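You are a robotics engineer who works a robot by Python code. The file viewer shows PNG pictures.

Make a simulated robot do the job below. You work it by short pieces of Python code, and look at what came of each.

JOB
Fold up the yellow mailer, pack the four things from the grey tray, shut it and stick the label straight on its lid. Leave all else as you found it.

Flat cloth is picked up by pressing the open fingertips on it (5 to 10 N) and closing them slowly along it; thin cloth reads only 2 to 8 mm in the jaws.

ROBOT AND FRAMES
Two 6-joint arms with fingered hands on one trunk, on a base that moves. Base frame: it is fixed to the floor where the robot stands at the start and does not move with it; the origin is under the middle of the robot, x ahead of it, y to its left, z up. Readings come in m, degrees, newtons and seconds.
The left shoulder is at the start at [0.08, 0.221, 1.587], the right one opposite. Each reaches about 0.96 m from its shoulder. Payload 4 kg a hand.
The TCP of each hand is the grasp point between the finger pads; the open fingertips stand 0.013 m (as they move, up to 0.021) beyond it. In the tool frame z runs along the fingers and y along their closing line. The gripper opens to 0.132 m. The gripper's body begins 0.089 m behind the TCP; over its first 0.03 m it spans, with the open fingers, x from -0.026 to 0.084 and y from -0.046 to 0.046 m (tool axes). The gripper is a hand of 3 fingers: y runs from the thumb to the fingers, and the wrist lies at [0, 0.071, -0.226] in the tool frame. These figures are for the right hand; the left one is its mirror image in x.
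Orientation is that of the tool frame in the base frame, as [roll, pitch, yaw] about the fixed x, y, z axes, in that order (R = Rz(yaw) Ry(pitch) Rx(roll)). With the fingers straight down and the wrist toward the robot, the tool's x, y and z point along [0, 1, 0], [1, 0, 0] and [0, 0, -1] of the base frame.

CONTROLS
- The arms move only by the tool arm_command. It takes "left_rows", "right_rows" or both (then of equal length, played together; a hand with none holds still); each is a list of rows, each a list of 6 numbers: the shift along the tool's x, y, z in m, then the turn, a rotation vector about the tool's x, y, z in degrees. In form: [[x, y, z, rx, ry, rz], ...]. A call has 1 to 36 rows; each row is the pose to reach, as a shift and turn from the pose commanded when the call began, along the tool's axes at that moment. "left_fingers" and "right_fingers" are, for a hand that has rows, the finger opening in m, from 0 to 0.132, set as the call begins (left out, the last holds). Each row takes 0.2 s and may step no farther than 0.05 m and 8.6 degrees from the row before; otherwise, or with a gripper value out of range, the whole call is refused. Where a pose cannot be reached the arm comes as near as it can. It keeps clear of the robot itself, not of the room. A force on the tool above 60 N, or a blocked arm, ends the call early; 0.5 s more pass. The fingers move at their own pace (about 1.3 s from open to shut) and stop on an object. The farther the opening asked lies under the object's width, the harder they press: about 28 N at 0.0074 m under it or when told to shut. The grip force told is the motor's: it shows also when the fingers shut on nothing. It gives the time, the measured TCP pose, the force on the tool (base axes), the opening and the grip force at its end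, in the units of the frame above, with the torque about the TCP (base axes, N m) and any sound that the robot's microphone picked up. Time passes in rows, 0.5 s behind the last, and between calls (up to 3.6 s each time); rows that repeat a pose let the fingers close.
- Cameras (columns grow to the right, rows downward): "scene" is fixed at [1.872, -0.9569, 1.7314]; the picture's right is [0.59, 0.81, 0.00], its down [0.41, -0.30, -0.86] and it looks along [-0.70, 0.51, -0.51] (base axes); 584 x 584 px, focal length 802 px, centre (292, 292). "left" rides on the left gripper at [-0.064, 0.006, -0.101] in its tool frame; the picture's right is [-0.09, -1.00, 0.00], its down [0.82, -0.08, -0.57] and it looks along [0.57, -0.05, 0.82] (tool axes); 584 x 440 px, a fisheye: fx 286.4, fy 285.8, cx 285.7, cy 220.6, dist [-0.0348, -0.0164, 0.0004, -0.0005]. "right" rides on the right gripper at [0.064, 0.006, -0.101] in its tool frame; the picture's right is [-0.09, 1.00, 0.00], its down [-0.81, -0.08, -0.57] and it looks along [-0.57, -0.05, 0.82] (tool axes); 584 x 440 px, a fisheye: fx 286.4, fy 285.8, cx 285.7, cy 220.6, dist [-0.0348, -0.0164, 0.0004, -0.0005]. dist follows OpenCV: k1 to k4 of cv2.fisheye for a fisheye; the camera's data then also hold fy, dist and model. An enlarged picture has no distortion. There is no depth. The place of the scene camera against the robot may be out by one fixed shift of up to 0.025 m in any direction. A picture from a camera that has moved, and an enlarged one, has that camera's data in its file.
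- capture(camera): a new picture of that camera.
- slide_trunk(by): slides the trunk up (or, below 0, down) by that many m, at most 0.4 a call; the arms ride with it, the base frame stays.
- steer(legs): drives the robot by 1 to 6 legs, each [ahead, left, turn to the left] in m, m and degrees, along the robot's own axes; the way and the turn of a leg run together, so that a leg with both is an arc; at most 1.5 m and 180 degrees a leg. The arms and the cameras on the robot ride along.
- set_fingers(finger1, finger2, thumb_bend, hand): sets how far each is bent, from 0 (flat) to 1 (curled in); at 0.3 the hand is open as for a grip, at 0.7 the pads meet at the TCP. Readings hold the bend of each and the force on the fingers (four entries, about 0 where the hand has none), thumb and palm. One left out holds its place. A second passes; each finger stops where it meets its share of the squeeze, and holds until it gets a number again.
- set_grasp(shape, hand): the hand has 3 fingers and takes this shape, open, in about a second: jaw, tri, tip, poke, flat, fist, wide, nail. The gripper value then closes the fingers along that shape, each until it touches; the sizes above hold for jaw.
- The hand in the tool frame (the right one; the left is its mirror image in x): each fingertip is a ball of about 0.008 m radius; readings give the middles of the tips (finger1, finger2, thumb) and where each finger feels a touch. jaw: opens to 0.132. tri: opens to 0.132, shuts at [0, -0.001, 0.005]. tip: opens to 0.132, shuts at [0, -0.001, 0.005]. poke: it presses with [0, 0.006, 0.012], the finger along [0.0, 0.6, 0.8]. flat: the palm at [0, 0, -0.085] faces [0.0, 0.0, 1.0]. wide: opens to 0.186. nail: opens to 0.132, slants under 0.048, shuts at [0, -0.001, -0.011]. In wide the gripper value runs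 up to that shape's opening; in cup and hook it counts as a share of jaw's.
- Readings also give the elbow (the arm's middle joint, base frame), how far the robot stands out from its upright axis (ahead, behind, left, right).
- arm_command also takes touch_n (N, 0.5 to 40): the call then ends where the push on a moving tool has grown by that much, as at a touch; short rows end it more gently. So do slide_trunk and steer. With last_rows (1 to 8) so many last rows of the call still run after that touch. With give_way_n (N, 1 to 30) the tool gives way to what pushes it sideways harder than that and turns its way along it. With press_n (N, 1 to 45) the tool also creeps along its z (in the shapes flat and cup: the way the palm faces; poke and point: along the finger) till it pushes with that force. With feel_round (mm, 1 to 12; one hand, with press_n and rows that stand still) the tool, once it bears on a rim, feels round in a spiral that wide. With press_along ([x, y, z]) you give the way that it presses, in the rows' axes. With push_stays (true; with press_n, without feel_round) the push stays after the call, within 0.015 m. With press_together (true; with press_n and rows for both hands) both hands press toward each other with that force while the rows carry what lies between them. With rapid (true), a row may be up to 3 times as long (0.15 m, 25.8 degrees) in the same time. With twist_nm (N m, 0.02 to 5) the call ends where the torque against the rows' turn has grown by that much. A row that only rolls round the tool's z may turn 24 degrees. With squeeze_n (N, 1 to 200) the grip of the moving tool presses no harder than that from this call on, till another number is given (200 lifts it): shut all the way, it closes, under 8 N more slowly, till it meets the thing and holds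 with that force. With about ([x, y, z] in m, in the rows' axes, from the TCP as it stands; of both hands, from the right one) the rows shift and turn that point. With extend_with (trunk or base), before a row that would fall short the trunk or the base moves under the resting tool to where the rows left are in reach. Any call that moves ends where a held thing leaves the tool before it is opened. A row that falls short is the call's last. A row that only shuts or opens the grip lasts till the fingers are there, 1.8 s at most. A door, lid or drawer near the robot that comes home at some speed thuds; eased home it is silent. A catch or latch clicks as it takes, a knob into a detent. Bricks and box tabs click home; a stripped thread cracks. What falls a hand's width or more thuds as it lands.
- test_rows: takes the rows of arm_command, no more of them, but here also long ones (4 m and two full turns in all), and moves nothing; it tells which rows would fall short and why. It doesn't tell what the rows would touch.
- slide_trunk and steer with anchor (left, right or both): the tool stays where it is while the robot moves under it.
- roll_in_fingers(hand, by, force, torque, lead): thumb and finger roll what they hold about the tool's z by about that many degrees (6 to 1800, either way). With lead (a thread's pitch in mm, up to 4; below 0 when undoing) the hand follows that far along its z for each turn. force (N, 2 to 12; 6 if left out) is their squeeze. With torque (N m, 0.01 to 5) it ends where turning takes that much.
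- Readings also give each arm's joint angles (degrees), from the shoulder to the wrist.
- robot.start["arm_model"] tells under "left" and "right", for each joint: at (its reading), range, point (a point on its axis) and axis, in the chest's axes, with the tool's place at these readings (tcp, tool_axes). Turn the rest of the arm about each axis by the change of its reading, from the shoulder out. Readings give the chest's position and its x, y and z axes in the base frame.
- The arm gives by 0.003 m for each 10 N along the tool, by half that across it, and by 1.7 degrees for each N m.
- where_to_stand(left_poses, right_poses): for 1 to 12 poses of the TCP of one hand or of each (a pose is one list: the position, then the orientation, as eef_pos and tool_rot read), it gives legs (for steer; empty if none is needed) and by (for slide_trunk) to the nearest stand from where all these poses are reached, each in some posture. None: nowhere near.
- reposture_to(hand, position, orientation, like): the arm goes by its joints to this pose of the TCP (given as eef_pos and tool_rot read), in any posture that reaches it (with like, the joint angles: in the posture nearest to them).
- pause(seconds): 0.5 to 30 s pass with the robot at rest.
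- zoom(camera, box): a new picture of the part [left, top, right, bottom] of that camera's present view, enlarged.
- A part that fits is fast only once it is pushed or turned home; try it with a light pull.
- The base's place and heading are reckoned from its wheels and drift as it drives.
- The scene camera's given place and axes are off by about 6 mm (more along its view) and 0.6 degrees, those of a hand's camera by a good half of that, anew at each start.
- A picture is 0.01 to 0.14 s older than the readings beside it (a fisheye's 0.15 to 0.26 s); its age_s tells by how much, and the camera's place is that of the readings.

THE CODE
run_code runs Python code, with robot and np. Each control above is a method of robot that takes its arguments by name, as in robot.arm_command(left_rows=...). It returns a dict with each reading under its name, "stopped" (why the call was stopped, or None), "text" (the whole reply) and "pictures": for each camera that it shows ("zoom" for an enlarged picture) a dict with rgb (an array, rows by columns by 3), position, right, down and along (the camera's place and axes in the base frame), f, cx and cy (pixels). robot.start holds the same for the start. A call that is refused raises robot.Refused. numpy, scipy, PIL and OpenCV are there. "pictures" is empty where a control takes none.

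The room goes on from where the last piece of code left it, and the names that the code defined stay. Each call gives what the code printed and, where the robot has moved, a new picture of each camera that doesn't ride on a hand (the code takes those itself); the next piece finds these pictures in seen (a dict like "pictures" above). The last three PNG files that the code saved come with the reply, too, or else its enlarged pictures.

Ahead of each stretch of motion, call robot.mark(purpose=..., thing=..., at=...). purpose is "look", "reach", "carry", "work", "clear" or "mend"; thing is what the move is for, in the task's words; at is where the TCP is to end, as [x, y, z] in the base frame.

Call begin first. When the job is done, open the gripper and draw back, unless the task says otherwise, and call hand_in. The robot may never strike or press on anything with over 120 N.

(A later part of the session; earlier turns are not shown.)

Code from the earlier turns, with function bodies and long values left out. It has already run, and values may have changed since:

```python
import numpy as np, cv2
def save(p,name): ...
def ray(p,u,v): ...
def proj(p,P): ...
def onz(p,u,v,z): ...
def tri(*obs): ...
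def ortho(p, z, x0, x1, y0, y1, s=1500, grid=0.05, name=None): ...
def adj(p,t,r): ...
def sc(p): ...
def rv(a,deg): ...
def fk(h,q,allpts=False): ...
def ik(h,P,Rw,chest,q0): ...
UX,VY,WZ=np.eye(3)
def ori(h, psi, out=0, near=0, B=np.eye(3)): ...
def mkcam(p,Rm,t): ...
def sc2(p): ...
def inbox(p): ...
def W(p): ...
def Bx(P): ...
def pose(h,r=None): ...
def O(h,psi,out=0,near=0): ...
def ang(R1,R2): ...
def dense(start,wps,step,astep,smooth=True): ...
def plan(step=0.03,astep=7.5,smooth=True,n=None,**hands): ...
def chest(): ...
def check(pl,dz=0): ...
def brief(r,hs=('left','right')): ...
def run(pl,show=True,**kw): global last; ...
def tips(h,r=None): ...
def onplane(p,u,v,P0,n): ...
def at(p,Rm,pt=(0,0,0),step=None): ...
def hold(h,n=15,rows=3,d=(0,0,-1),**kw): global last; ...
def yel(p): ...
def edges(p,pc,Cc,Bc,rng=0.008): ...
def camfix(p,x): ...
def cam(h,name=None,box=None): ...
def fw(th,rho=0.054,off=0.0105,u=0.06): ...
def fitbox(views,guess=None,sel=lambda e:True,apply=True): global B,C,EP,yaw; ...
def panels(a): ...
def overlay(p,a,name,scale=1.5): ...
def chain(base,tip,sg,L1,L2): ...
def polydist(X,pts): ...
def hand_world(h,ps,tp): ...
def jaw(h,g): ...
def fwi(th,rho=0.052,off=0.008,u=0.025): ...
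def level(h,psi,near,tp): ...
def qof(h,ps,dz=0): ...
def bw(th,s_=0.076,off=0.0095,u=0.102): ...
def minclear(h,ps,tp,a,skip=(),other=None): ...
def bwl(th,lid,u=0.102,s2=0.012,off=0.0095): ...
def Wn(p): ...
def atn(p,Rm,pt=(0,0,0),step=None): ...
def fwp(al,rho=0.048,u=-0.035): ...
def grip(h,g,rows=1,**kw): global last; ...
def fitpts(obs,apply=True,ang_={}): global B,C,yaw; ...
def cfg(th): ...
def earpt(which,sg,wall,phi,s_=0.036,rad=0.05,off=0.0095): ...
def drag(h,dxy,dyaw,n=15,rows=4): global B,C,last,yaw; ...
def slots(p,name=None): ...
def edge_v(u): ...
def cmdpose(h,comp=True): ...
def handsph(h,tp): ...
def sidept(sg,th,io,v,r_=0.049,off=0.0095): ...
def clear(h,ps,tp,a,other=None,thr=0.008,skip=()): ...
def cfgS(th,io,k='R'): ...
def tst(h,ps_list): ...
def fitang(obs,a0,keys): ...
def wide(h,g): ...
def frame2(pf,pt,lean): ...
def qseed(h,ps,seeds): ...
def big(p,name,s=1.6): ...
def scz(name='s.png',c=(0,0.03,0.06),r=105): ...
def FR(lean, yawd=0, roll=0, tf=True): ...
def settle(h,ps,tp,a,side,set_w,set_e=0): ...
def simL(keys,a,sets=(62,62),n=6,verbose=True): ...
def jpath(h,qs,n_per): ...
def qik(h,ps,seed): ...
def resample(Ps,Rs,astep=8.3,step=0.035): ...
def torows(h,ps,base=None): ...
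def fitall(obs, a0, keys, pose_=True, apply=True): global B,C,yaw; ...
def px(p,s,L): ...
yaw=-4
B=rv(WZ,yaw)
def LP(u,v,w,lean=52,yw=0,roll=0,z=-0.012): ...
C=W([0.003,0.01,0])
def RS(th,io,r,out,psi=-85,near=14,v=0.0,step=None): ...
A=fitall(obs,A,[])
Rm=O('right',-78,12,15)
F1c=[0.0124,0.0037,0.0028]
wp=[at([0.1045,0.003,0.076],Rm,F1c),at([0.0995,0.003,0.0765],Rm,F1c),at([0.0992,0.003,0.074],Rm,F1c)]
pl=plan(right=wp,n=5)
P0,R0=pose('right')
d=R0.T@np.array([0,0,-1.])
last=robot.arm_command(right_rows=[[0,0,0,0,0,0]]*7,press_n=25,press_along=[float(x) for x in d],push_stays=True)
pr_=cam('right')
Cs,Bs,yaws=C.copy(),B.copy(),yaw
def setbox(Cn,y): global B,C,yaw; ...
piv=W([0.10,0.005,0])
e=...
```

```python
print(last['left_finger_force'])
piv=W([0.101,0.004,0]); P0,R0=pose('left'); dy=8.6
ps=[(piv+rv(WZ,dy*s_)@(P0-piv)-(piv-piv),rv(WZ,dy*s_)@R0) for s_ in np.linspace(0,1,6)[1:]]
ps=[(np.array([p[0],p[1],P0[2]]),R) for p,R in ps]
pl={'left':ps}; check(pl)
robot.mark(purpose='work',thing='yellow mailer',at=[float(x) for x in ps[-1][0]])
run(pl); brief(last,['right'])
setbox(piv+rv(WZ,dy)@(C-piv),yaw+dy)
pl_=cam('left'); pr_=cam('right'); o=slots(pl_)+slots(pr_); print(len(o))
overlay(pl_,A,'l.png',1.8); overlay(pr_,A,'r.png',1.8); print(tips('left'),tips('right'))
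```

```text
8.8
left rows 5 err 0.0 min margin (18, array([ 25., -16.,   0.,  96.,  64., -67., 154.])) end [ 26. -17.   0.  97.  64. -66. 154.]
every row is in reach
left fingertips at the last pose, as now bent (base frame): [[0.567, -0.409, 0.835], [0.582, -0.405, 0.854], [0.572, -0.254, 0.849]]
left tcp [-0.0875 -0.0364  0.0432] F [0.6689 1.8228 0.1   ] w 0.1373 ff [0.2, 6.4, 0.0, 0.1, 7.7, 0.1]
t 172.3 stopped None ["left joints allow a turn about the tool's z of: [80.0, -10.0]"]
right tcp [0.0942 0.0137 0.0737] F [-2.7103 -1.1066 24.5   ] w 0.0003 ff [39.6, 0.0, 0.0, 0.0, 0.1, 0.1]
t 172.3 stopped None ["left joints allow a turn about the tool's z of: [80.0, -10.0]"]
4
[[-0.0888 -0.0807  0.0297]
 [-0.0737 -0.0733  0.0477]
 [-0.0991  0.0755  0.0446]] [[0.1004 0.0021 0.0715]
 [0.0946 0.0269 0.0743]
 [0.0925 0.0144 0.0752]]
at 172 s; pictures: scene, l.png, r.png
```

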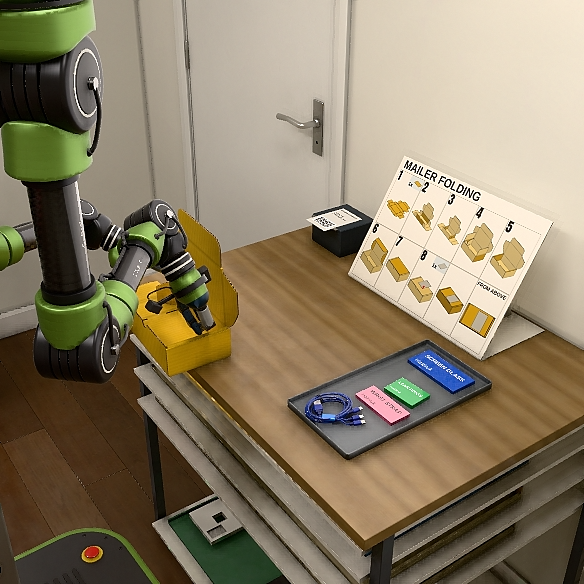

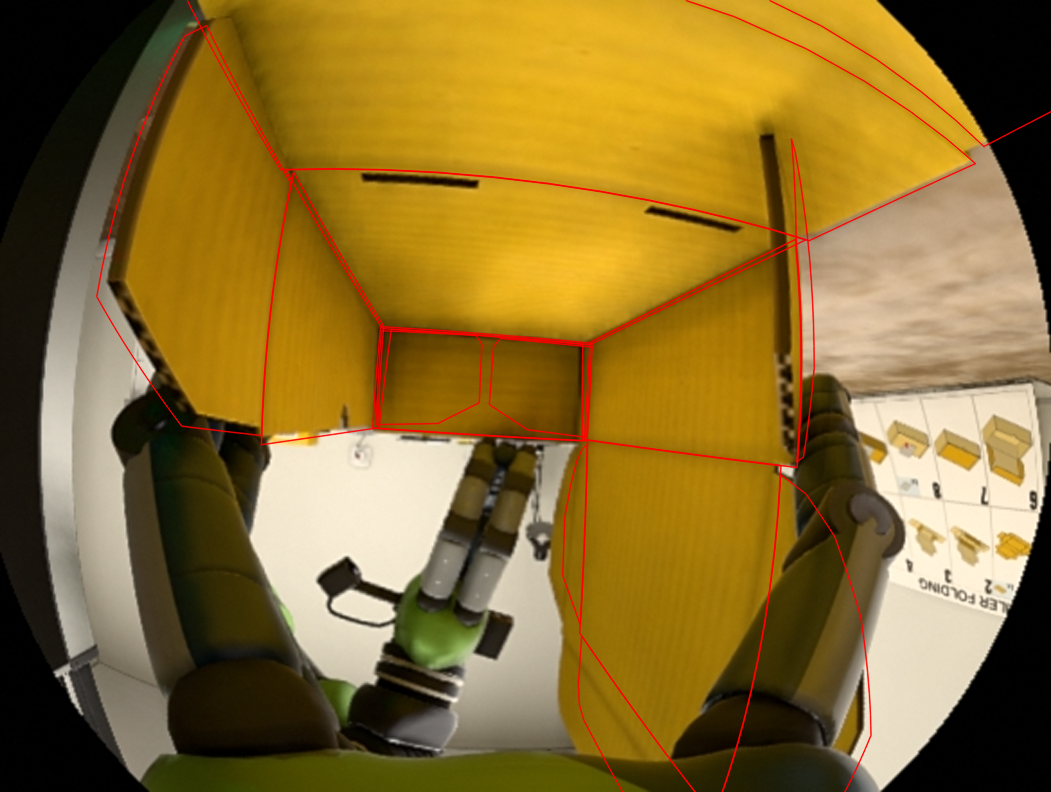

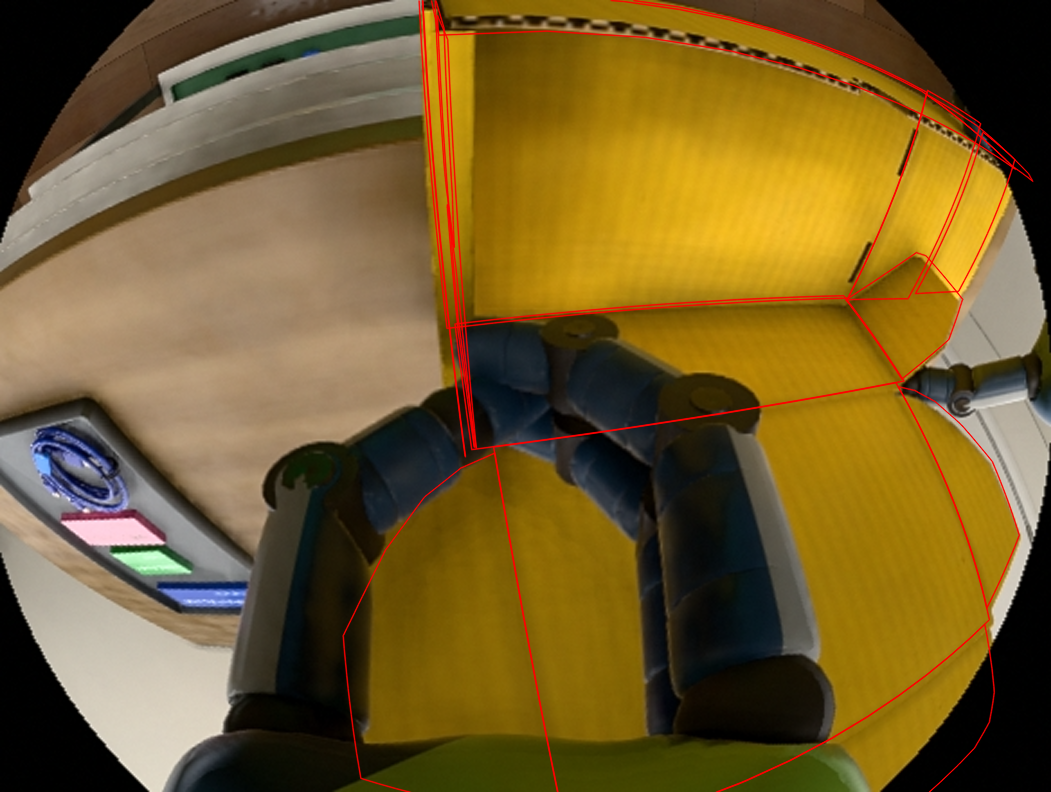

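```python
print(last['text'])
z1=cam('left','z1.png',[200,150,275,225]); z2=cam('left','z2.png',[260,155,335,230]); z3=cam('right','z3.png',[220,0,300,80])
```

```text
clock: 172.3
left_eef_pos: [0.5714, -0.3395, 0.8469]
left_tool_rot: [-179.2, -51.9, -1.4]
left_wrist_force: [1.1, 1.6, 0.1]
left_ft_torque: [0.11, 0.01, 0.05]
left_gripper_width: 0.1373
left_finger_force: 9.1
left_shape: wide
left_bend: [0.31, 0.35, 0.31]
left_finger forces: [0.2, 6.4, 0.0, 0.1, 7.7, 0.1]
left_fingertips: [[-0.0124, 0.073, 0.005], [0.0114, 0.0668, 0.0063], [0.0003, -0.0836, -0.0007]]
left_touch: [-, [0.0123, 0.0611, 0.0062], [0.0024, -0.0749, -0.0065]]
left_joint angles: [26.9, -17.6, 0.0, 97.9, 63.8, -67.2, 153.8]
left_elbow: [0.5369, -0.7075, 1.0795]
right_eef_pos: [0.7599, -0.3361, 0.8774]
right_tool_rot: [171.7, 17.5, -92.1]
right_wrist_force: [-2.9, -0.4, 24.5]
right_still pressing with: 25
right_ft_torque: [-0.31, -0.09, -0.03]
right_gripper_width: 0.0003
right_finger_force: 28.5
right_shape: jaw
right_bend: [0.76, 0.73, 0.75]
right_finger forces: [39.6, 0.0, 0.0, 0.0, 0.1, 0.1]
right_fingertips: [[0.0128, -0.0035, -0.0023], [-0.012, -0.0001, 0.0031], [-0.0005, 0.0034, -0.001]]
right_touch: [[0.012, -0.0037, 0.0032], -, -]
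right_joint angles: [-43.8, -7.8, 0.0, 108.6, -35.9, -109.6, -50.3]
right_elbow: [0.9503, -0.6568, 1.0721]
left joints allow a turn about the tool's z of: [80.0, -10.0]
trunk travel left (down, up): [-0.703, 0.137]
robot x, y, heading: [0.7189, -0.7222, 88.7]
stands out: [0.475, 0.29, 0.4, 0.321]
chest position: [0.7187, -0.7231, 1.4511]
chest axes: [[0.0245, 0.9997, 0.0005], [-0.9997, 0.0245, -0.0006], [-0.0006, -0.0005, 1.0]]
at 172 s; pictures: z1.png, z2.png, z3.png
```

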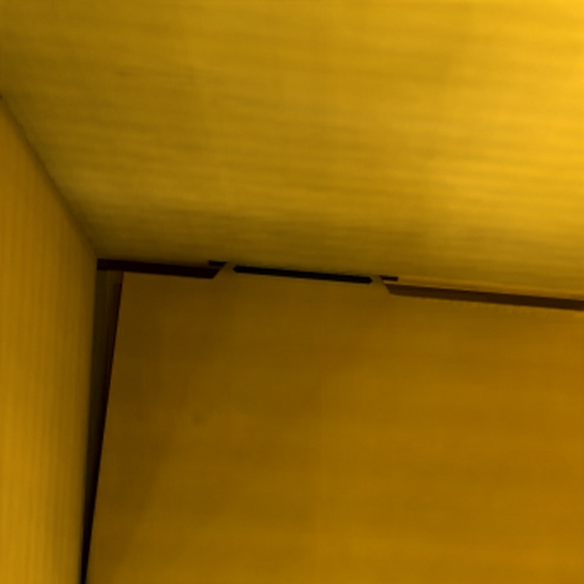

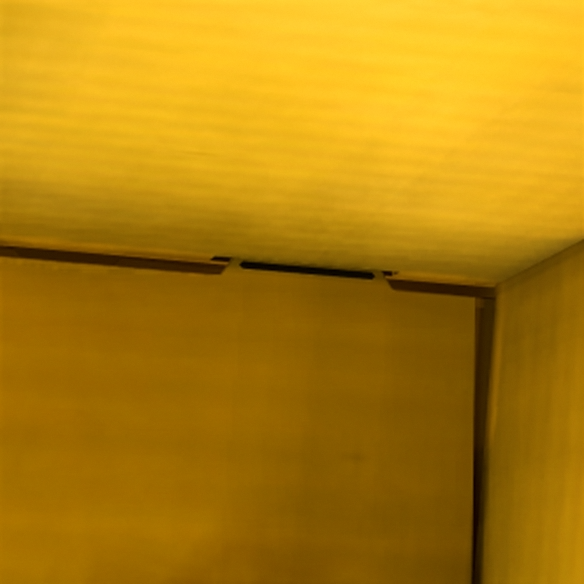

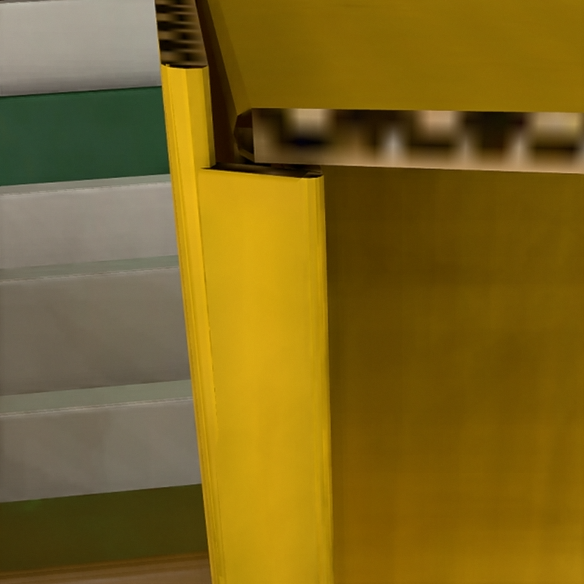

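```python
fitpts(o[:2]+o[2:],apply=False); A=dict(A,efL=8,ebL=38)
wp=[LP(-0.092,0.0005,0.040,52,2,z=0.003)+(0.003,),LP(-0.12,0.0,0.037,52,0,z=0.003),LP(-0.146,0.0,0.034,52,-1,z=0.003)]
pl=plan(left=wp,step=0.012); check(pl); print([np.round(Bx(p[0]),3) for p in pl['left']])
robot.mark(purpose='reach',thing='left ears of the yellow mailer',at=[float(x) for x in wp[-1][0]])
run(pl,left_fingers=0.150,squeeze_n=2.5); brief(last,['right']); print(tips('left'),last['left_fingertips'])
pl_=cam('left'); overlay(pl_,A,'l.png',1.8); z1=cam('left','z1.png',[215,160,340,285])
```

```text
res mm [ 0.6 -4.2  1.8 -2.2 -0.6  3.8 -1.8  2.7] shift [-0.0026 -0.0007  0.    ] turn -1.67 C [ 0.6605 -0.3415  0.8037] yaw -7.43
left rows 8 err 0.0 min margin (18, array([ 25., -15.,   0.,  96.,  63., -68., 154.])) end [ 34.  -8.   0.  88.  63. -79. 148.]
every row is in reach
left fingertips at the last pose, as now bent (base frame): [[0.503, -0.396, 0.828], [0.52, -0.391, 0.847], [0.525, -0.24, 0.841]]
[array([-0.092, -0.004,  0.043]), array([-0.093, -0.001,  0.043]), array([-0.094,  0.001,  0.042]), array([-0.099,  0.002,  0.041]), array([-0.112,  0.001,  0.04 ]), array([-0.125,  0.001,  0.039]), array([-0.137,  0.001,  0.037]), array([-0.148,  0.001,  0.036])]
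left tcp [-0.1486  0.001   0.0366] F [-0.1689 -0.3185  0.1   ] w 0.152 ff [0.0, 0.0, 0.0, 0.0, 0.0, 0.0]
t 174.5 stopped None ["left joints allow a turn about the tool's z of: [70.0, -20.0]"]
right tcp [0.0958 0.0147 0.0736] F [-2.0601  0.4959 23.9   ] w 0.0003 ff [39.0, 0.0, 0.1, 0.0, 0.0, 0.0]
t 174.5 stopped None ["left joints allow a turn about the tool's z of: [70.0, -20.0]"]
[[-0.1576 -0.0823  0.0271]
 [-0.1425 -0.0822  0.0468]
 [-0.1477  0.0846  0.0369]] [[-0.0125, 0.0834, -0.0001], [0.0123, 0.0831, -0.0002], [0.0003, -0.0836, -0.0007]]
at 174 s; pictures: scene, l.png, z1.png
```

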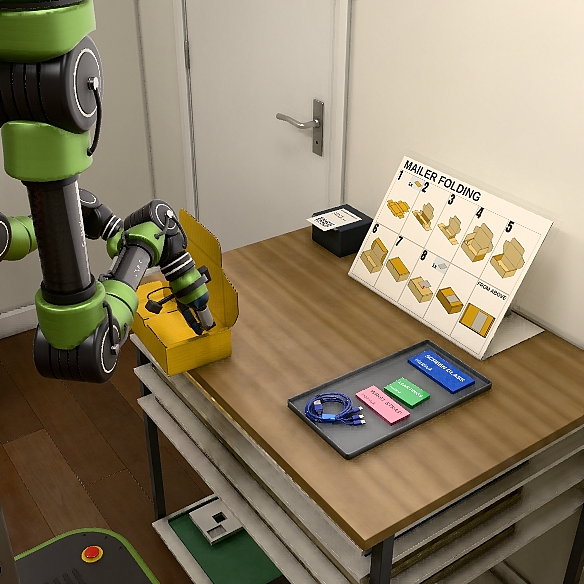

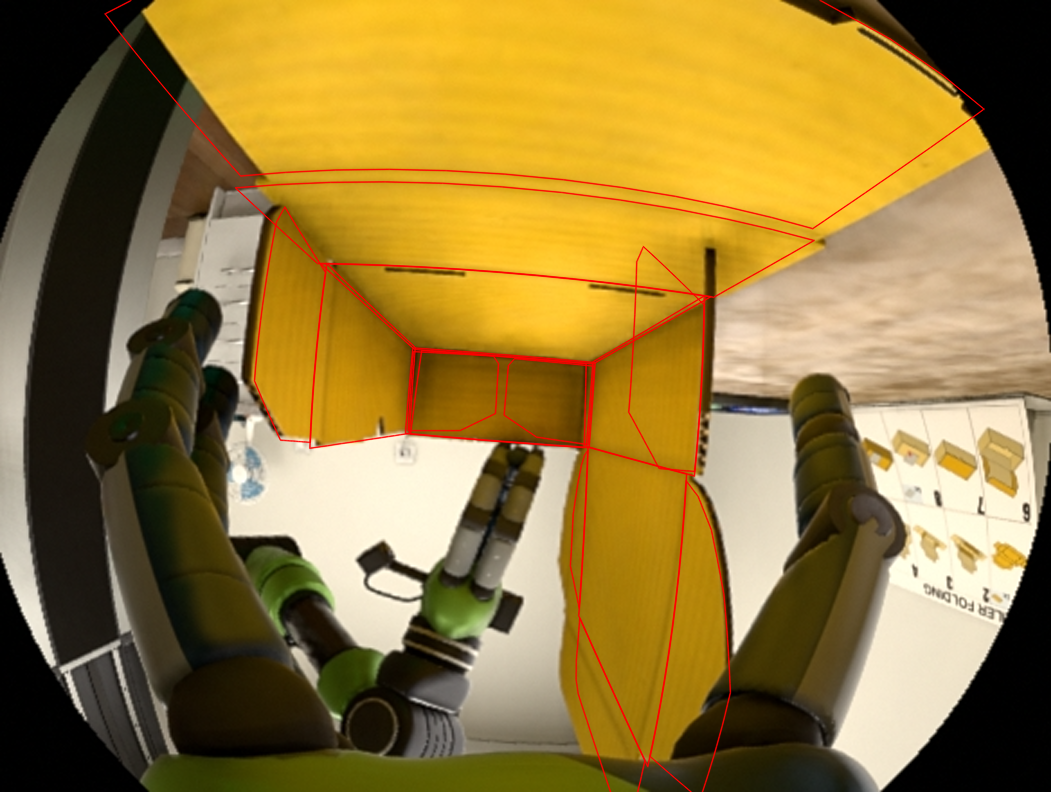

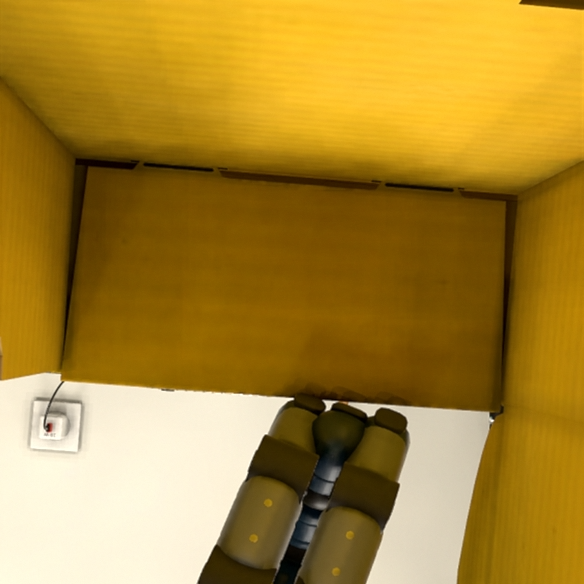

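```python
obs=px(pl_,1.8,[(425,271,None,(-.1025,-.0355,0)),(627,290,None,(-.1025,.0355,0)),(825,243,'oL',2),(256,180,'oL',1),(414,349,None,(.104,-.0663,0)),(592,362,None,(.104,.0663,0)),(316,444,'efL',5),(408,433,'f',2),(588,447,'b',2),(276,207,'efL',1),(711,250,'ebL',1),(250,385,'efL',3)])
A=fitall(obs,dict(A,ebL=20),['f','b','efL','ebL'])
print(tips('left'),tips('right'),[round(edge_v(u),3) for u in (-.22,-.1,0,.1)])
def simE(keys,a,n=4):
    for k0,k1 in zip(keys[:-1],keys[1:]):
        for s_ in np.linspace(0,1,n+1)[1:]:
            k=np.array(k0)+(np.array(k1)-k0)*s_
            tp=wide('left',k[4]); ps=LP(k[0],k[1],k[2],k[3],-1,z=0.004)
            nm,X,Rr=hand_world('left',ps,tp); out=[]
            for ke in ('efL','ebL'):
                ph=a[ke]
                while ph<150 and (polydist(X,panels(dict(a,**{ke:ph}))[ke])-Rr-0.001).min()<0: ph+=0.5
                a=dict(a,**{ke:ph})
            print(np.round(k,3),a['efL'],a['ebL'],clear('left',ps,tp,a,thr=0.008))
    return a
_=simE([(-0.148,0,0.034,52,0.15),(-0.146,0,0.034,52,0.10),(-0.140,0,0.034,52,0.06),(-0.136,0,0.034,52,0.036),(-0.11,0,0.034,52,0.036),(-0.082,0,0.034,52,0.036)],dict(A,efL=8,ebL=20),n=5)
```

```text
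shift [0.0004 0.0019 0.    ] turn -1.03 C [ 0.6637 -0.3391  0.8037] yaw -6.78 {'f': np.float64(90.6), 'b': np.float64(89.3), 'efL': np.float64(3.1), 'ebL': np.float64(24.9)} [-1.   0.4  1.   0.6  0.3  1.8 -2.6  2.5  0.1 -0.5  0.2  0.4  0.9 -0.6  0.  -0.1 -0.5 -0.6  3.  -1.1 -0.   0.4 -1.2 -2.6]
[[-0.1564 -0.0871  0.0271]
 [-0.1414 -0.0867  0.0468]
 [-0.1496  0.08    0.0369]] [[0.1003 0.0031 0.0713]
 [0.0939 0.0268 0.0742]
 [0.092  0.0142 0.0751]] [np.float64(-0.043), np.float64(-0.036), np.float64(-0.029), np.float64(-0.023)]
[-0.148  0.     0.034 52.     0.14 ] 8 20 f2d/efL:4 f1d/efL:5 f2T/efL:8
[-0.147  0.     0.034 52.     0.13 ] 9.0 20 f2d/efL:1 f1d/efL:2 f2T/efL:3 f1T/efL:5
[-0.147  0.     0.034 52.     0.12 ] 14.5 20 f2d/efL:1 f2T/efL:1 f1d/efL:4 f1T/efL:5
[-0.146  0.     0.034 52.     0.11 ] 22.5 20 f2T/efL:1 f2d/efL:3 thT/ebL:4 thd/ebL:6 f1T/efL:6
[-0.146  0.     0.034 52.     0.1  ] 30.5 23.5 f2T/efL:1 thT/ebL:1 thd/ebL:5 f2d/efL:6
[-0.145  0.     0.034 52.     0.092] 37.5 29.5 f2T/efL:1 thT/ebL:1 thd/ebL:6 f2d/efL:7
[-0.144  0.     0.034 52.     0.084] 44.0 35.5 f2T/efL:1 thT/ebL:1 thd/ebL:7 f2d/efL:8
[-0.142  0.     0.034 52.     0.076] 50.0 41.0 f2T/efL:1 thT/ebL:1 thd/ebL:8
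[-0.141  0.     0.034 52.     0.068] 55.5 46.0 thT/ebL:1 f2T/efL:1
[-0.14   0.     0.034 52.     0.06 ] 60.5 51.0 thT/ebL:1 f2T/efL:1
[-0.139  0.     0.034 52.     0.055] 63.0 53.5 thT/ebL:1 f2T/efL:1
[-0.138  0.     0.034 52.     0.05 ] 65.5 56.0 thT/ebL:1 f2T/efL:1
[-0.138  0.     0.034 52.     0.046] 68.0 58.5 thT/ebL:1 f2T/efL:1
[-0.137  0.     0.034 52.     0.041] 70.0 61.0 f2T/efL:1 thT/ebL:1
[-0.136  0.     0.034 52.     0.036] 72.0 63.0 thT/ebL:1 f2T/efL:1
[-0.131  0.     0.034 52.     0.036] 78.0 68.5 f2T/efL:1 thT/ebL:1 f2d/efL:8
[-0.126  0.     0.034 52.     0.036] 85.0 75.0 thT/ebL:1 f2T/efL:1 f2d/efL:7
[-0.12   0.     0.034 52.     0.036] 92.0 82.0 f2T/efL:1 thT/ebL:1 f2d/efL:6 thd/ebL:8
[-0.115  0.     0.034 52.     0.036] 99.5 89.0 thT/ebL:1 f2T/efL:1 f2d/efL:6 thd/ebL:7
[-0.11   0.     0.034 52.     0.036] 106.5 97.0 f2T/efL:1 thT/ebL:1 f2d/efL:5 thd/ebL:6
[-0.104  0.     0.034 52.     0.036] 113.5 105.0 f2T/efL:1 thT/ebL:1 f2d/efL:3 thd/ebL:5
[-0.099  0.     0.034 52.     0.036] 120.5 112.5 thT/ebL:1 f2T/efL:1 f2d/efL:3 thd/ebL:4
[-0.093  0.     0.034 52.     0.036] 126.5 120.0 f2T/efL:1 thT/ebL:1 f2d/efL:2 thd/ebL:3 thp/wL:8
[-0.088  0.     0.034 52.     0.036] 132.0 126.5 f2d/efL:1 thT/ebL:1 f2T/efL:1 thd/ebL:3 thp/wL:5 thp/b:6 thp/ebL:8
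[-0.082  0.     0.034 52.     0.036] 138.5 132.0 f2d/efL:1 thT/ebL:1 thd/ebL:2 thp/b:2 thp/wL:3 f2T/efL:3 thp/ebL:4
at 174 s; pictures: none, as the robot has not moved
```

```python
_=simE([(-0.136,-0.002,0.034,52,0.032),(-0.11,-0.003,0.034,52,0.032),(-0.083,-0.004,0.034,52,0.032)],dict(A,efL=60,ebL=60),n=3)
wp=[LP(-0.144,-0.001,0.034,52,-1,z=0.003)+(0.0015,),LP(-0.136,-0.002,0.034,52,-1,z=0.004)+(0.0015,)]
pl=plan(left=wp,n=9)
robot.mark(purpose='work',thing='left ears of the yellow mailer',at=[float(x) for x in LP(-0.083,-0.004,0.034)[0]])
run(pl,left_fingers=0.032,squeeze_n=200); brief(last,['right']); print(tips('left'),last['left_fingertips'])
pl_=cam('left'); big(pl_,'l.png',1.8); pr_=cam('right'); big(pr_,'r.png',1.8)
```

```text
[-0.127 -0.002  0.034 52.     0.032] 82.5 74.5 f2T/efL:1 thT/ebL:1 f2d/efL:7
[-0.119 -0.003  0.034 52.     0.032] 94.5 85.0 f2T/efL:1 thT/ebL:1 f2d/efL:6 thd/ebL:8
[-0.11  -0.003  0.034 52.     0.032] 107.0 96.0 thT/ebL:1 f2T/efL:1 f2d/efL:4 thd/ebL:6
[-0.101 -0.003  0.034 52.     0.032] 119.0 107.5 thT/ebL:1 f2T/efL:1 f2d/efL:3 thd/ebL:5
[-0.092 -0.004  0.034 52.     0.032] 129.0 117.5 thT/ebL:1 f2d/efL:1 f2T/efL:1 thd/ebL:3
[-0.083 -0.004  0.034 52.     0.032] 141.0 126.5 f2d/efL:1 thT/ebL:1 thd/ebL:2 f2T/efL:4 thp/b:6 thp/ebL:7 thp/wL:7
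left tcp [-0.1428 -0.0003  0.0364] F [-0.4847 -0.1584  0.5   ] w 0.0274 ff [0.6, 0.3, 0.0, 0.0, 0.0, 0.0]
t 176.9 stopped stopped in row 9 (left hand): the held thing left the tool; the commanded pose is now the measured one ["left joints allow a turn about the tool's z of: [70.0, -20.0]", 'stopped in row 9 (left hand): the held thing left the tool; the commanded pose is now the measured one']
right tcp [0.0949 0.015  0.0732] F [-2.7236  0.8844 22.1   ] w 0.0003 ff [34.0, 0.0, 0.1, 0.0, 0.2, 0.0]
t 176.9 stopped stopped in row 9 (left hand): the held thing left the tool; the commanded pose is now the measured one ["left joints allow a turn about the tool's z of: [70.0, -20.0]", 'stopped in row 9 (left hand): the held thing left the tool; the commanded pose is now the measured one']
[[-0.1472 -0.0178  0.0239]
 [-0.1327 -0.0297  0.0429]
 [-0.1401  0.0158  0.0355]] [[-0.0123, 0.0176, 0.0045], [0.0117, 0.0293, 0.0043], [0.0008, -0.0161, 0.0024]]
at 177 s; pictures: scene, l.png, r.png
```

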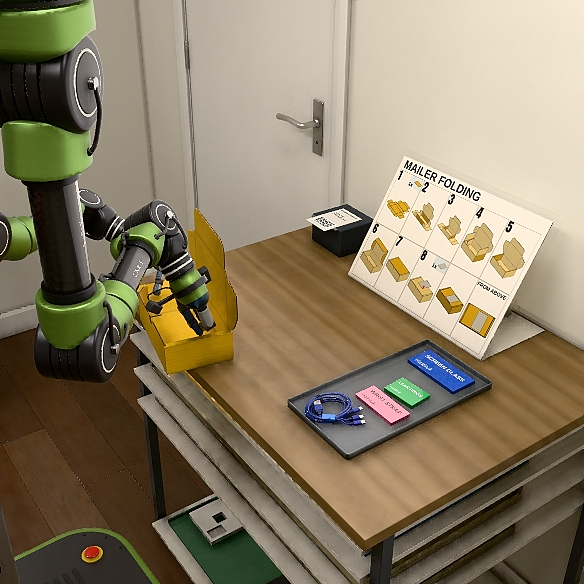

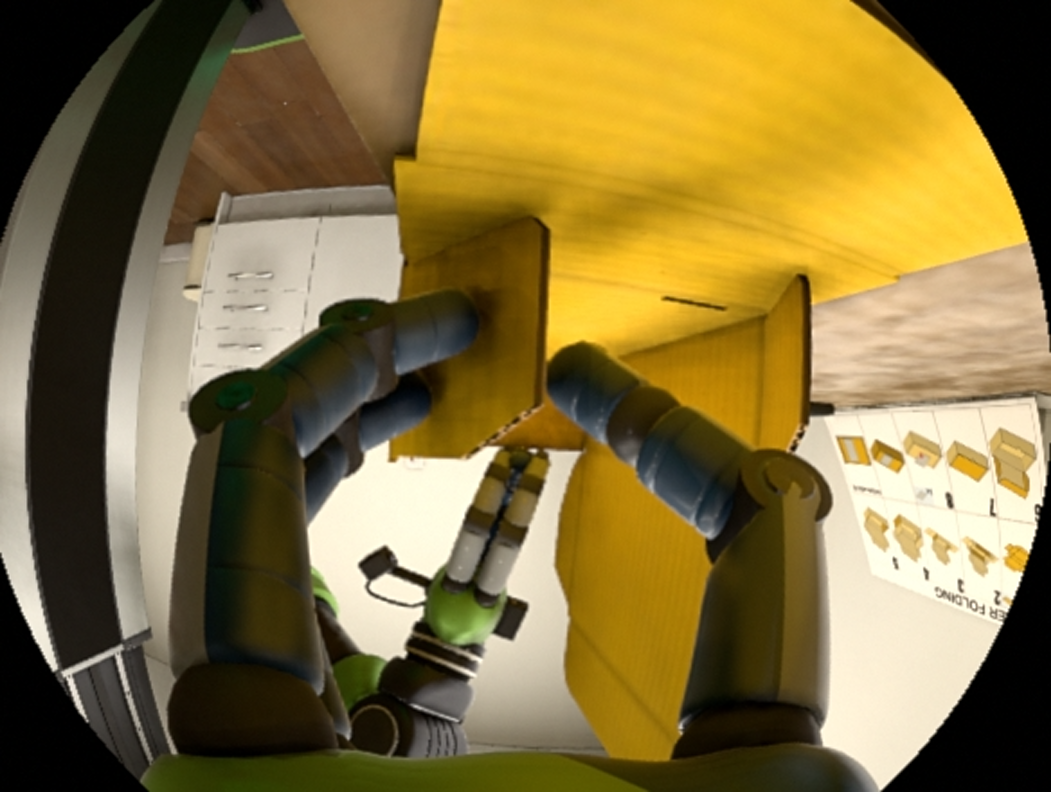

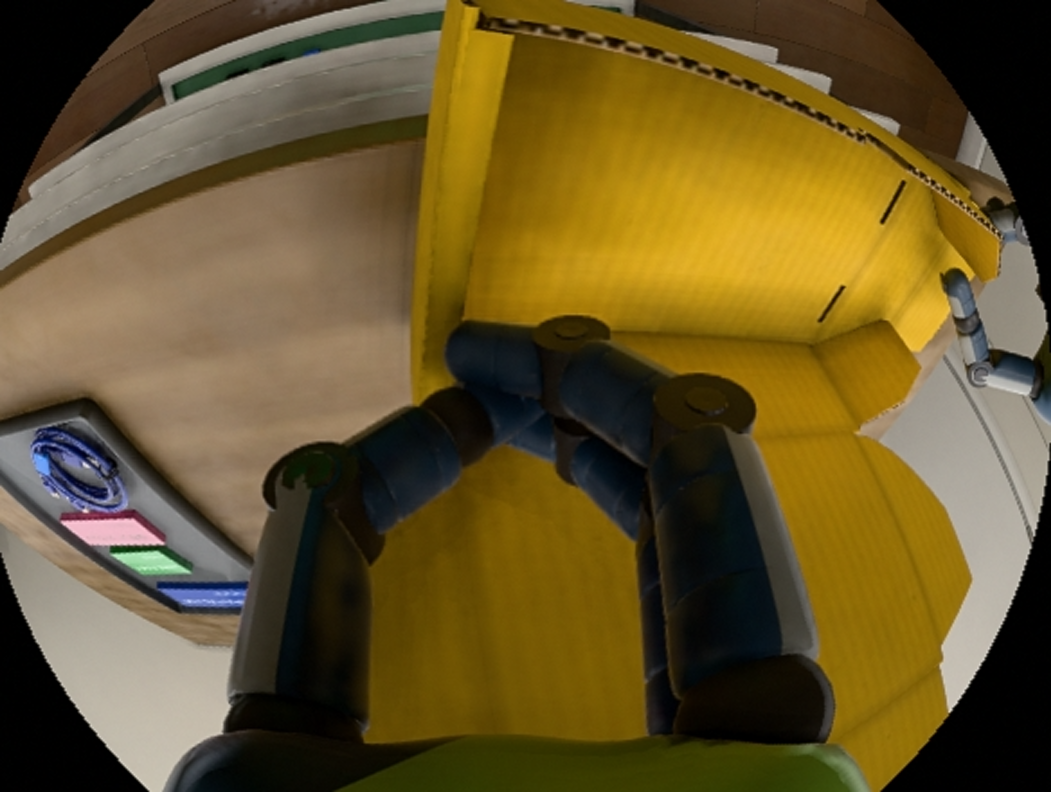

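```python
piv=W([0.101,0.004,0]); setbox(piv+rv(WZ,-7)@(C-piv),yaw-7)
obs=px(pl_,1.8,[(694,303,None,(-.1025,.0355,0)),(901,279,'oL',2),(394,158,'oL',1),(583,448,'b',2),(389,457,'efL',5),(537,218,'efL',1),(543,404,'efL',3),(803,276,'ebL',1),(767,314,'base',3)])
obs+=px(pr_,1.8,[(893,202,None,(-.1025,-.0355,0)),(832,304,None,(-.1025,.0355,0)),(812,345,'base',3),(857,433,'ebL',5),(920,371,'ebL',3)])
A=fitall(obs,dict(A,efL=40,ebL=22),['efL','ebL'])
print(tips('left'),tips('right'),[round(edge_v(u),3) for u in (-.22,-.1,0,.1)]); overlay(pl_,A,'l.png',1.8)
```

```text
shift [ 0.0021 -0.0003  0.    ] turn -2.08 C [ 0.6674 -0.3277  0.8037] yaw -15.87 {'efL': np.float64(30.3), 'ebL': np.float64(27.6)} [ 1.2 -0.3 -0.7  0.4 -0.5 -1.   0.3 -0.4  0.1  0.2  1.3 -1.  -0.6  1.6  0.2  0.   3.2 -0.5 -2.3 -2.7 -2.3 -2.2 -2.4 -2.  -1.9 -4.2 -0.9 -1.9]
[[-0.1429 -0.0528  0.0239]
 [-0.1268 -0.0623  0.0429]
 [-0.1413 -0.0185  0.0355]] [[0.1002 0.0076 0.0722]
 [0.0877 0.0298 0.0738]
 [0.0878 0.0171 0.0747]] [np.float64(-0.091), np.float64(-0.064), np.float64(-0.042), np.float64(-0.019)]
at 177 s; pictures: l.png
```

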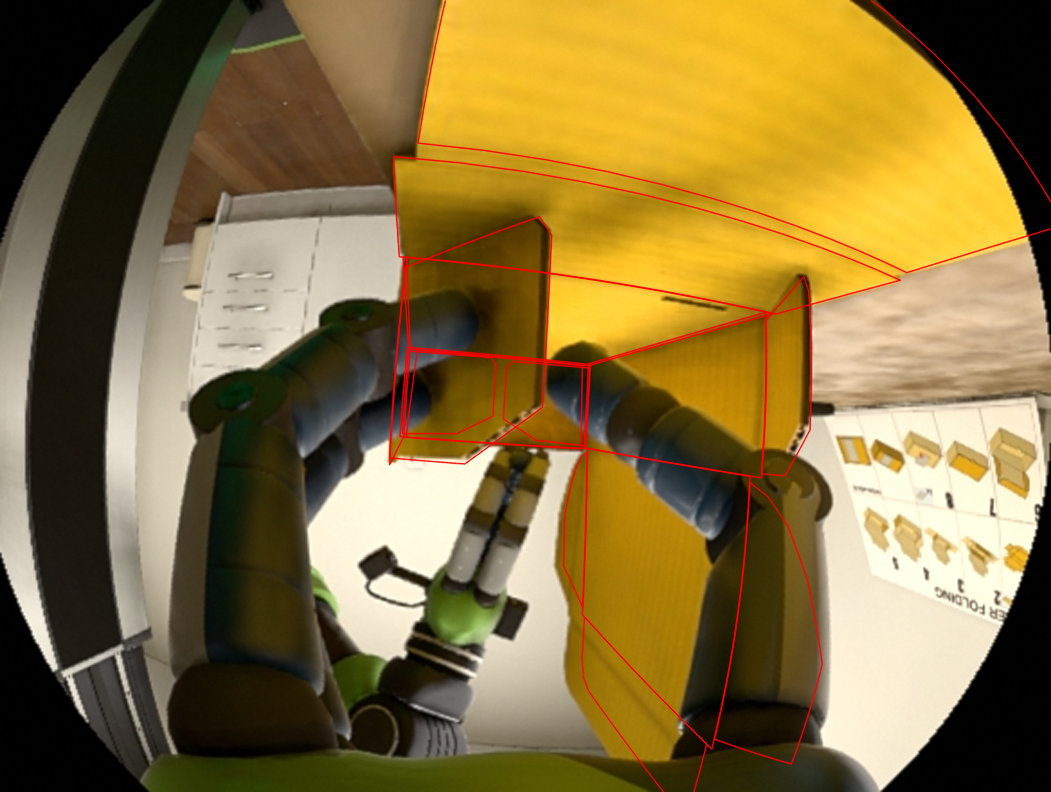

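```python
wp=[LP(-0.160,-0.036,0.034,52,6,z=0.004),LP(-0.181,-0.028,0.034,52,3,z=0.004),LP(-0.181,-0.010,0.034,52,-1,z=0.004)+(0.005,)]
pl=plan(left=wp,step=0.014); check(pl); print([np.round(Bx(p[0]),3) for p in pl['left']])
robot.mark(purpose='mend',thing='left ears of the yellow mailer',at=[float(x) for x in LP(-0.147,-0.009,0.034)[0]])
run(pl,left_fingers=0.122); print(tips('left'),last['left_fingertips'])
if last['left_gripper_width']>0.113 and not last['stopped']:
    pl=plan(left=[LP(-0.146,-0.009,0.034,52,-1,z=0.005)],step=0.012); run(pl); print(tips('left'))
pl_=cam('left'); overlay(pl_,dict(A,efL=3),'l.png',1.8)
```

```text
left rows 7 err 0.0 min margin (25, array([ 34.,  -6.,   0.,  86.,  63., -81., 147.])) end [ 32.   4.   0.  75.  62. -86. 144.]
every row is in reach
left fingertips at the last pose, as now bent (base frame): [[0.481, -0.301, 0.828], [0.493, -0.316, 0.846], [0.497, -0.271, 0.838]]
[array([-0.155, -0.036,  0.036]), array([-0.169, -0.034,  0.036]), array([-0.183, -0.029,  0.036]), array([-0.185, -0.023,  0.036]), array([-0.186, -0.017,  0.036]), array([-0.186, -0.013,  0.036]), array([-0.184, -0.009,  0.036])]
left tcp [-0.1823 -0.0077  0.0356] F [-0.729 -0.727  0.1  ] w 0.1221 ff [0.0, 0.1, 0.0, 0.0, 0.0, 0.0]
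t 179.6 stopped None ["left joints allow a turn about the tool's z of: [60.0, -20.0]"]
[[-0.1857 -0.0767  0.022 ]
 [-0.171  -0.0773  0.0413]
 [-0.1778  0.0628  0.0325]] [[-0.0122, 0.069, 0.0066], [0.012, 0.0694, 0.0064], [-0.0002, -0.0706, 0.0045]]
left tcp [-0.1488 -0.008   0.0389] F [ 0.3696 -0.9345 -0.4   ] w 0.1221 ff [0.0, 0.1, 0.0, 0.0, 0.1, 0.0]
t 180.7 stopped None ["left joints allow a turn about the tool's z of: [60.0, -20.0]"]
[[-0.1523 -0.0769  0.0251]
 [-0.1375 -0.0776  0.0442]
 [-0.1442  0.0626  0.036 ]]
at 181 s; pictures: scene, l.png
```

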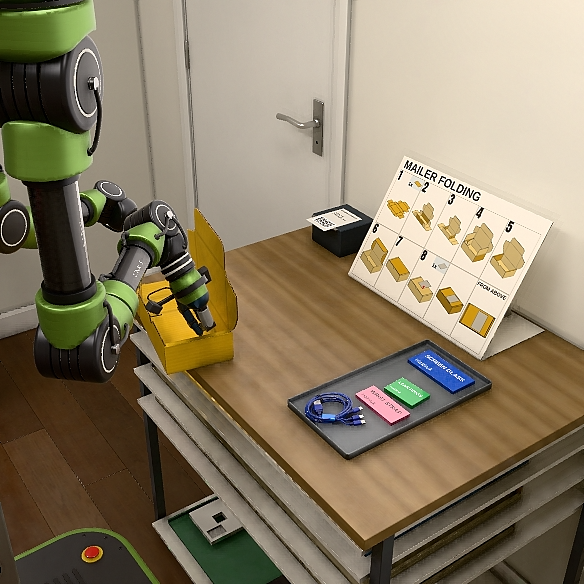

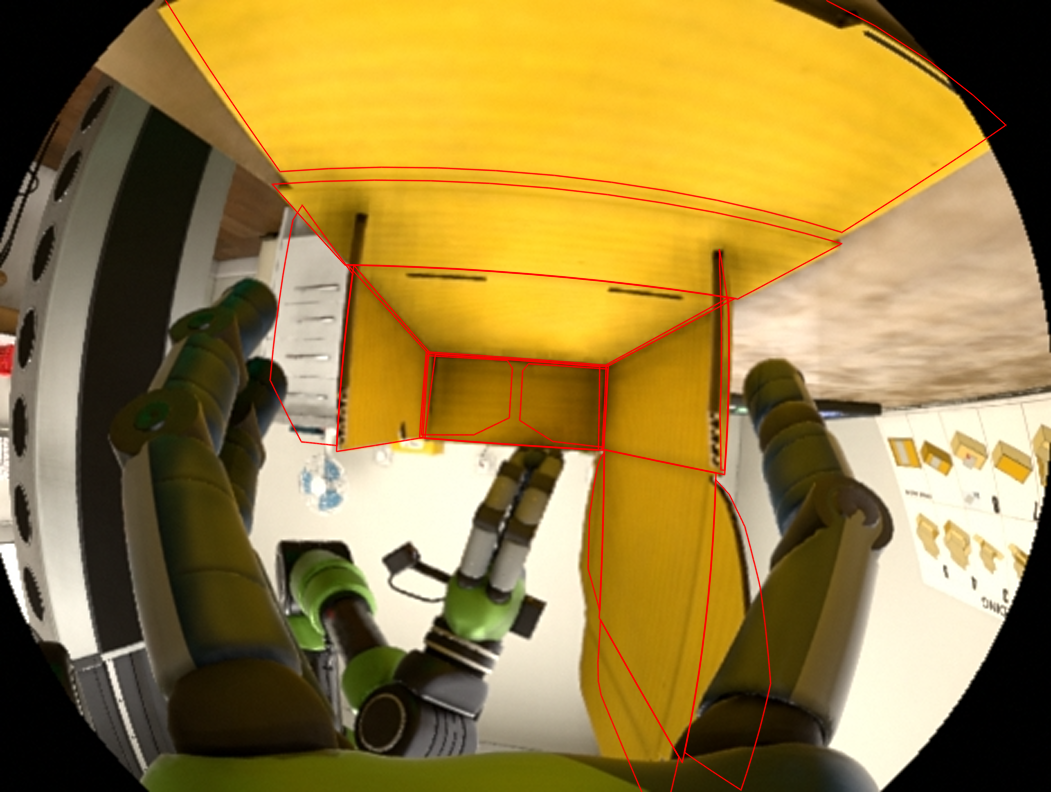

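```python
wp=[LP(-0.143,-0.002,0.034,52,-1,z=0.005)+(0.003,),LP(-0.134,-0.002,0.034,52,-1,z=0.004)+(0.002,)]
pl=plan(left=wp,n=8)
robot.mark(purpose='work',thing='left ears of the yellow mailer',at=[float(x) for x in LP(-0.083,-0.004,0.034)[0]])
run(pl,left_fingers=0.034); brief(last,['right']); print(tips('left'),last['left_fingertips'])
pl_=cam('left'); big(pl_,'l.png',1.8); pr_=cam('right'); big(pr_,'r.png',1.8)
```

```text
left tcp [-0.1383 -0.0006  0.0357] F [-1.54   -1.1655  0.2   ] w 0.0569 ff [0.1, 1.7, 0.1, 0.0, 1.0, 0.0]
t 182.9 stopped None ["left joints allow a turn about the tool's z of: [60.0, -20.0]"]
right tcp [0.0903 0.0175 0.0725] F [-2.4443  0.5527 23.7   ] w 0.0003 ff [35.0, 0.0, 0.0, 0.0, 0.0, 0.1]
t 182.9 stopped None ["left joints allow a turn about the tool's z of: [60.0, -20.0]"]
[[-0.1425 -0.0362  0.0237]
 [-0.128  -0.045   0.0425]
 [-0.1341  0.0329  0.0328]] [[-0.0115, 0.0356, 0.0048], [0.0124, 0.0441, 0.0049], [-0.0002, -0.0336, 0.0044]]
at 184 s; pictures: scene, l.png, r.png
```

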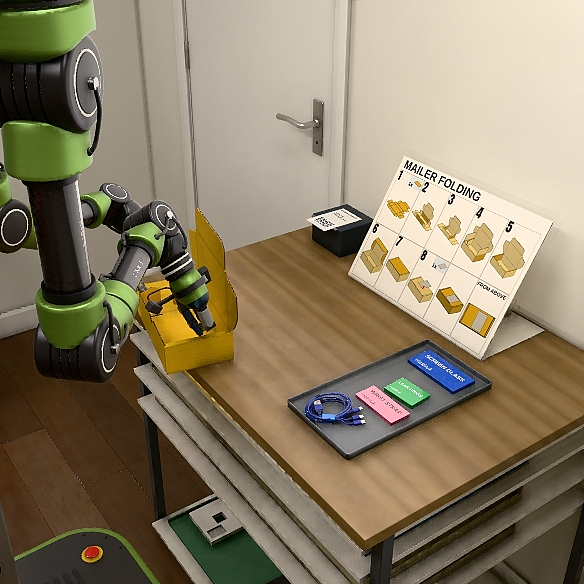

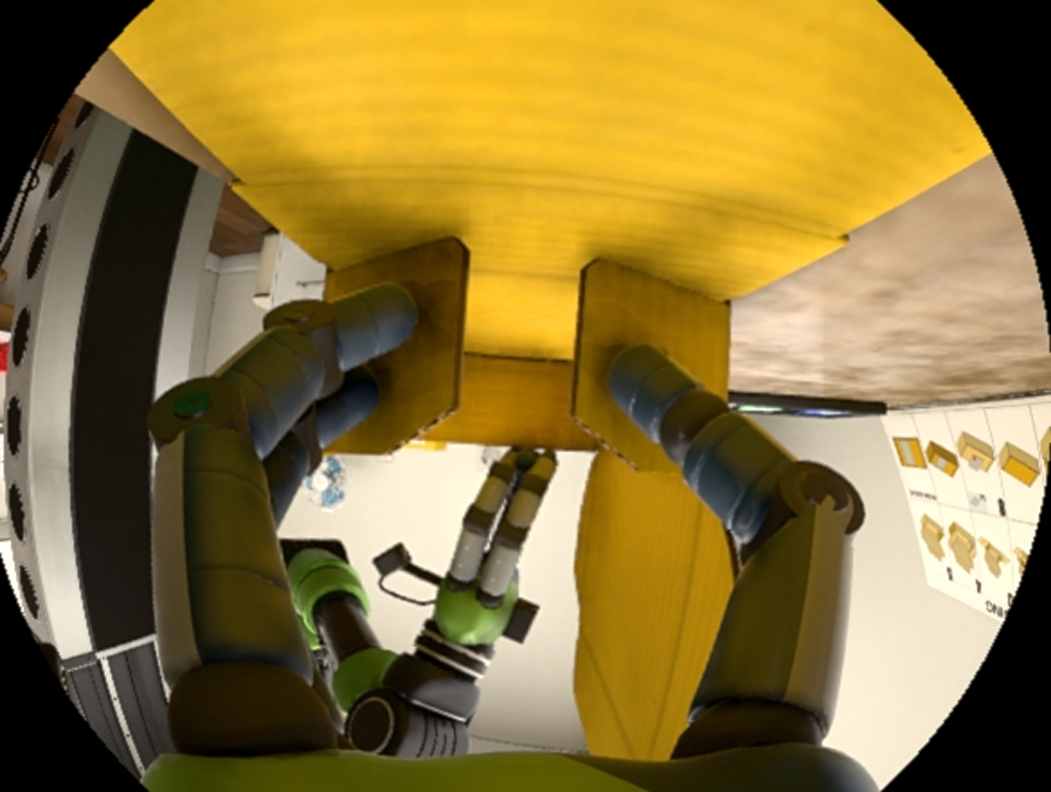

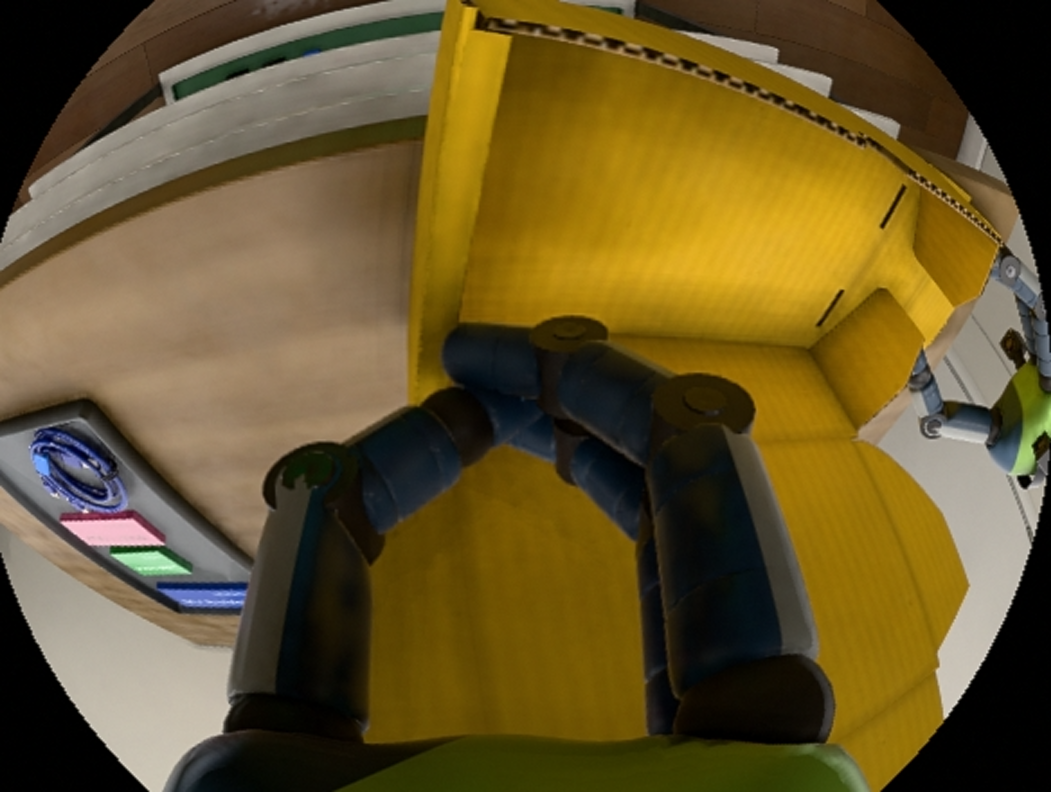

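```python
pl=plan(left=[LP(-0.097,-0.002,0.034,52,-2,z=0.004)],step=0.006)
run(pl); brief(last,['right']); print(tips('left'),last['left_fingertips'])
pl_=cam('left'); big(pl_,'l.png',1.8); pr_=cam('right'); big(pr_,'r.png',1.8)
```

```text
left tcp [-0.1011 -0.0016  0.035 ] F [-1.5927  0.4829 -0.4   ] w 0.0341 ff [0.0, 1.1, 0.0, 0.1, 0.8, 0.1]
t 185.8 stopped None ["left joints allow a turn about the tool's z of: [70.0, -20.0]"]
right tcp [0.0903 0.0175 0.0724] F [-3.5439  0.0322 23.7   ] w 0.0003 ff [34.6, 0.0, 0.0, 0.0, 0.1, 0.1]
t 185.8 stopped None ["left joints allow a turn about the tool's z of: [70.0, -20.0]"]
[[-0.105  -0.0247  0.0224]
 [-0.0911 -0.0283  0.0423]
 [-0.0985  0.0208  0.0327]] [[-0.012, 0.0232, 0.0051], [0.0123, 0.0264, 0.004], [-0.0005, -0.0225, 0.003]]
at 186 s; pictures: scene, l.png, r.png
```

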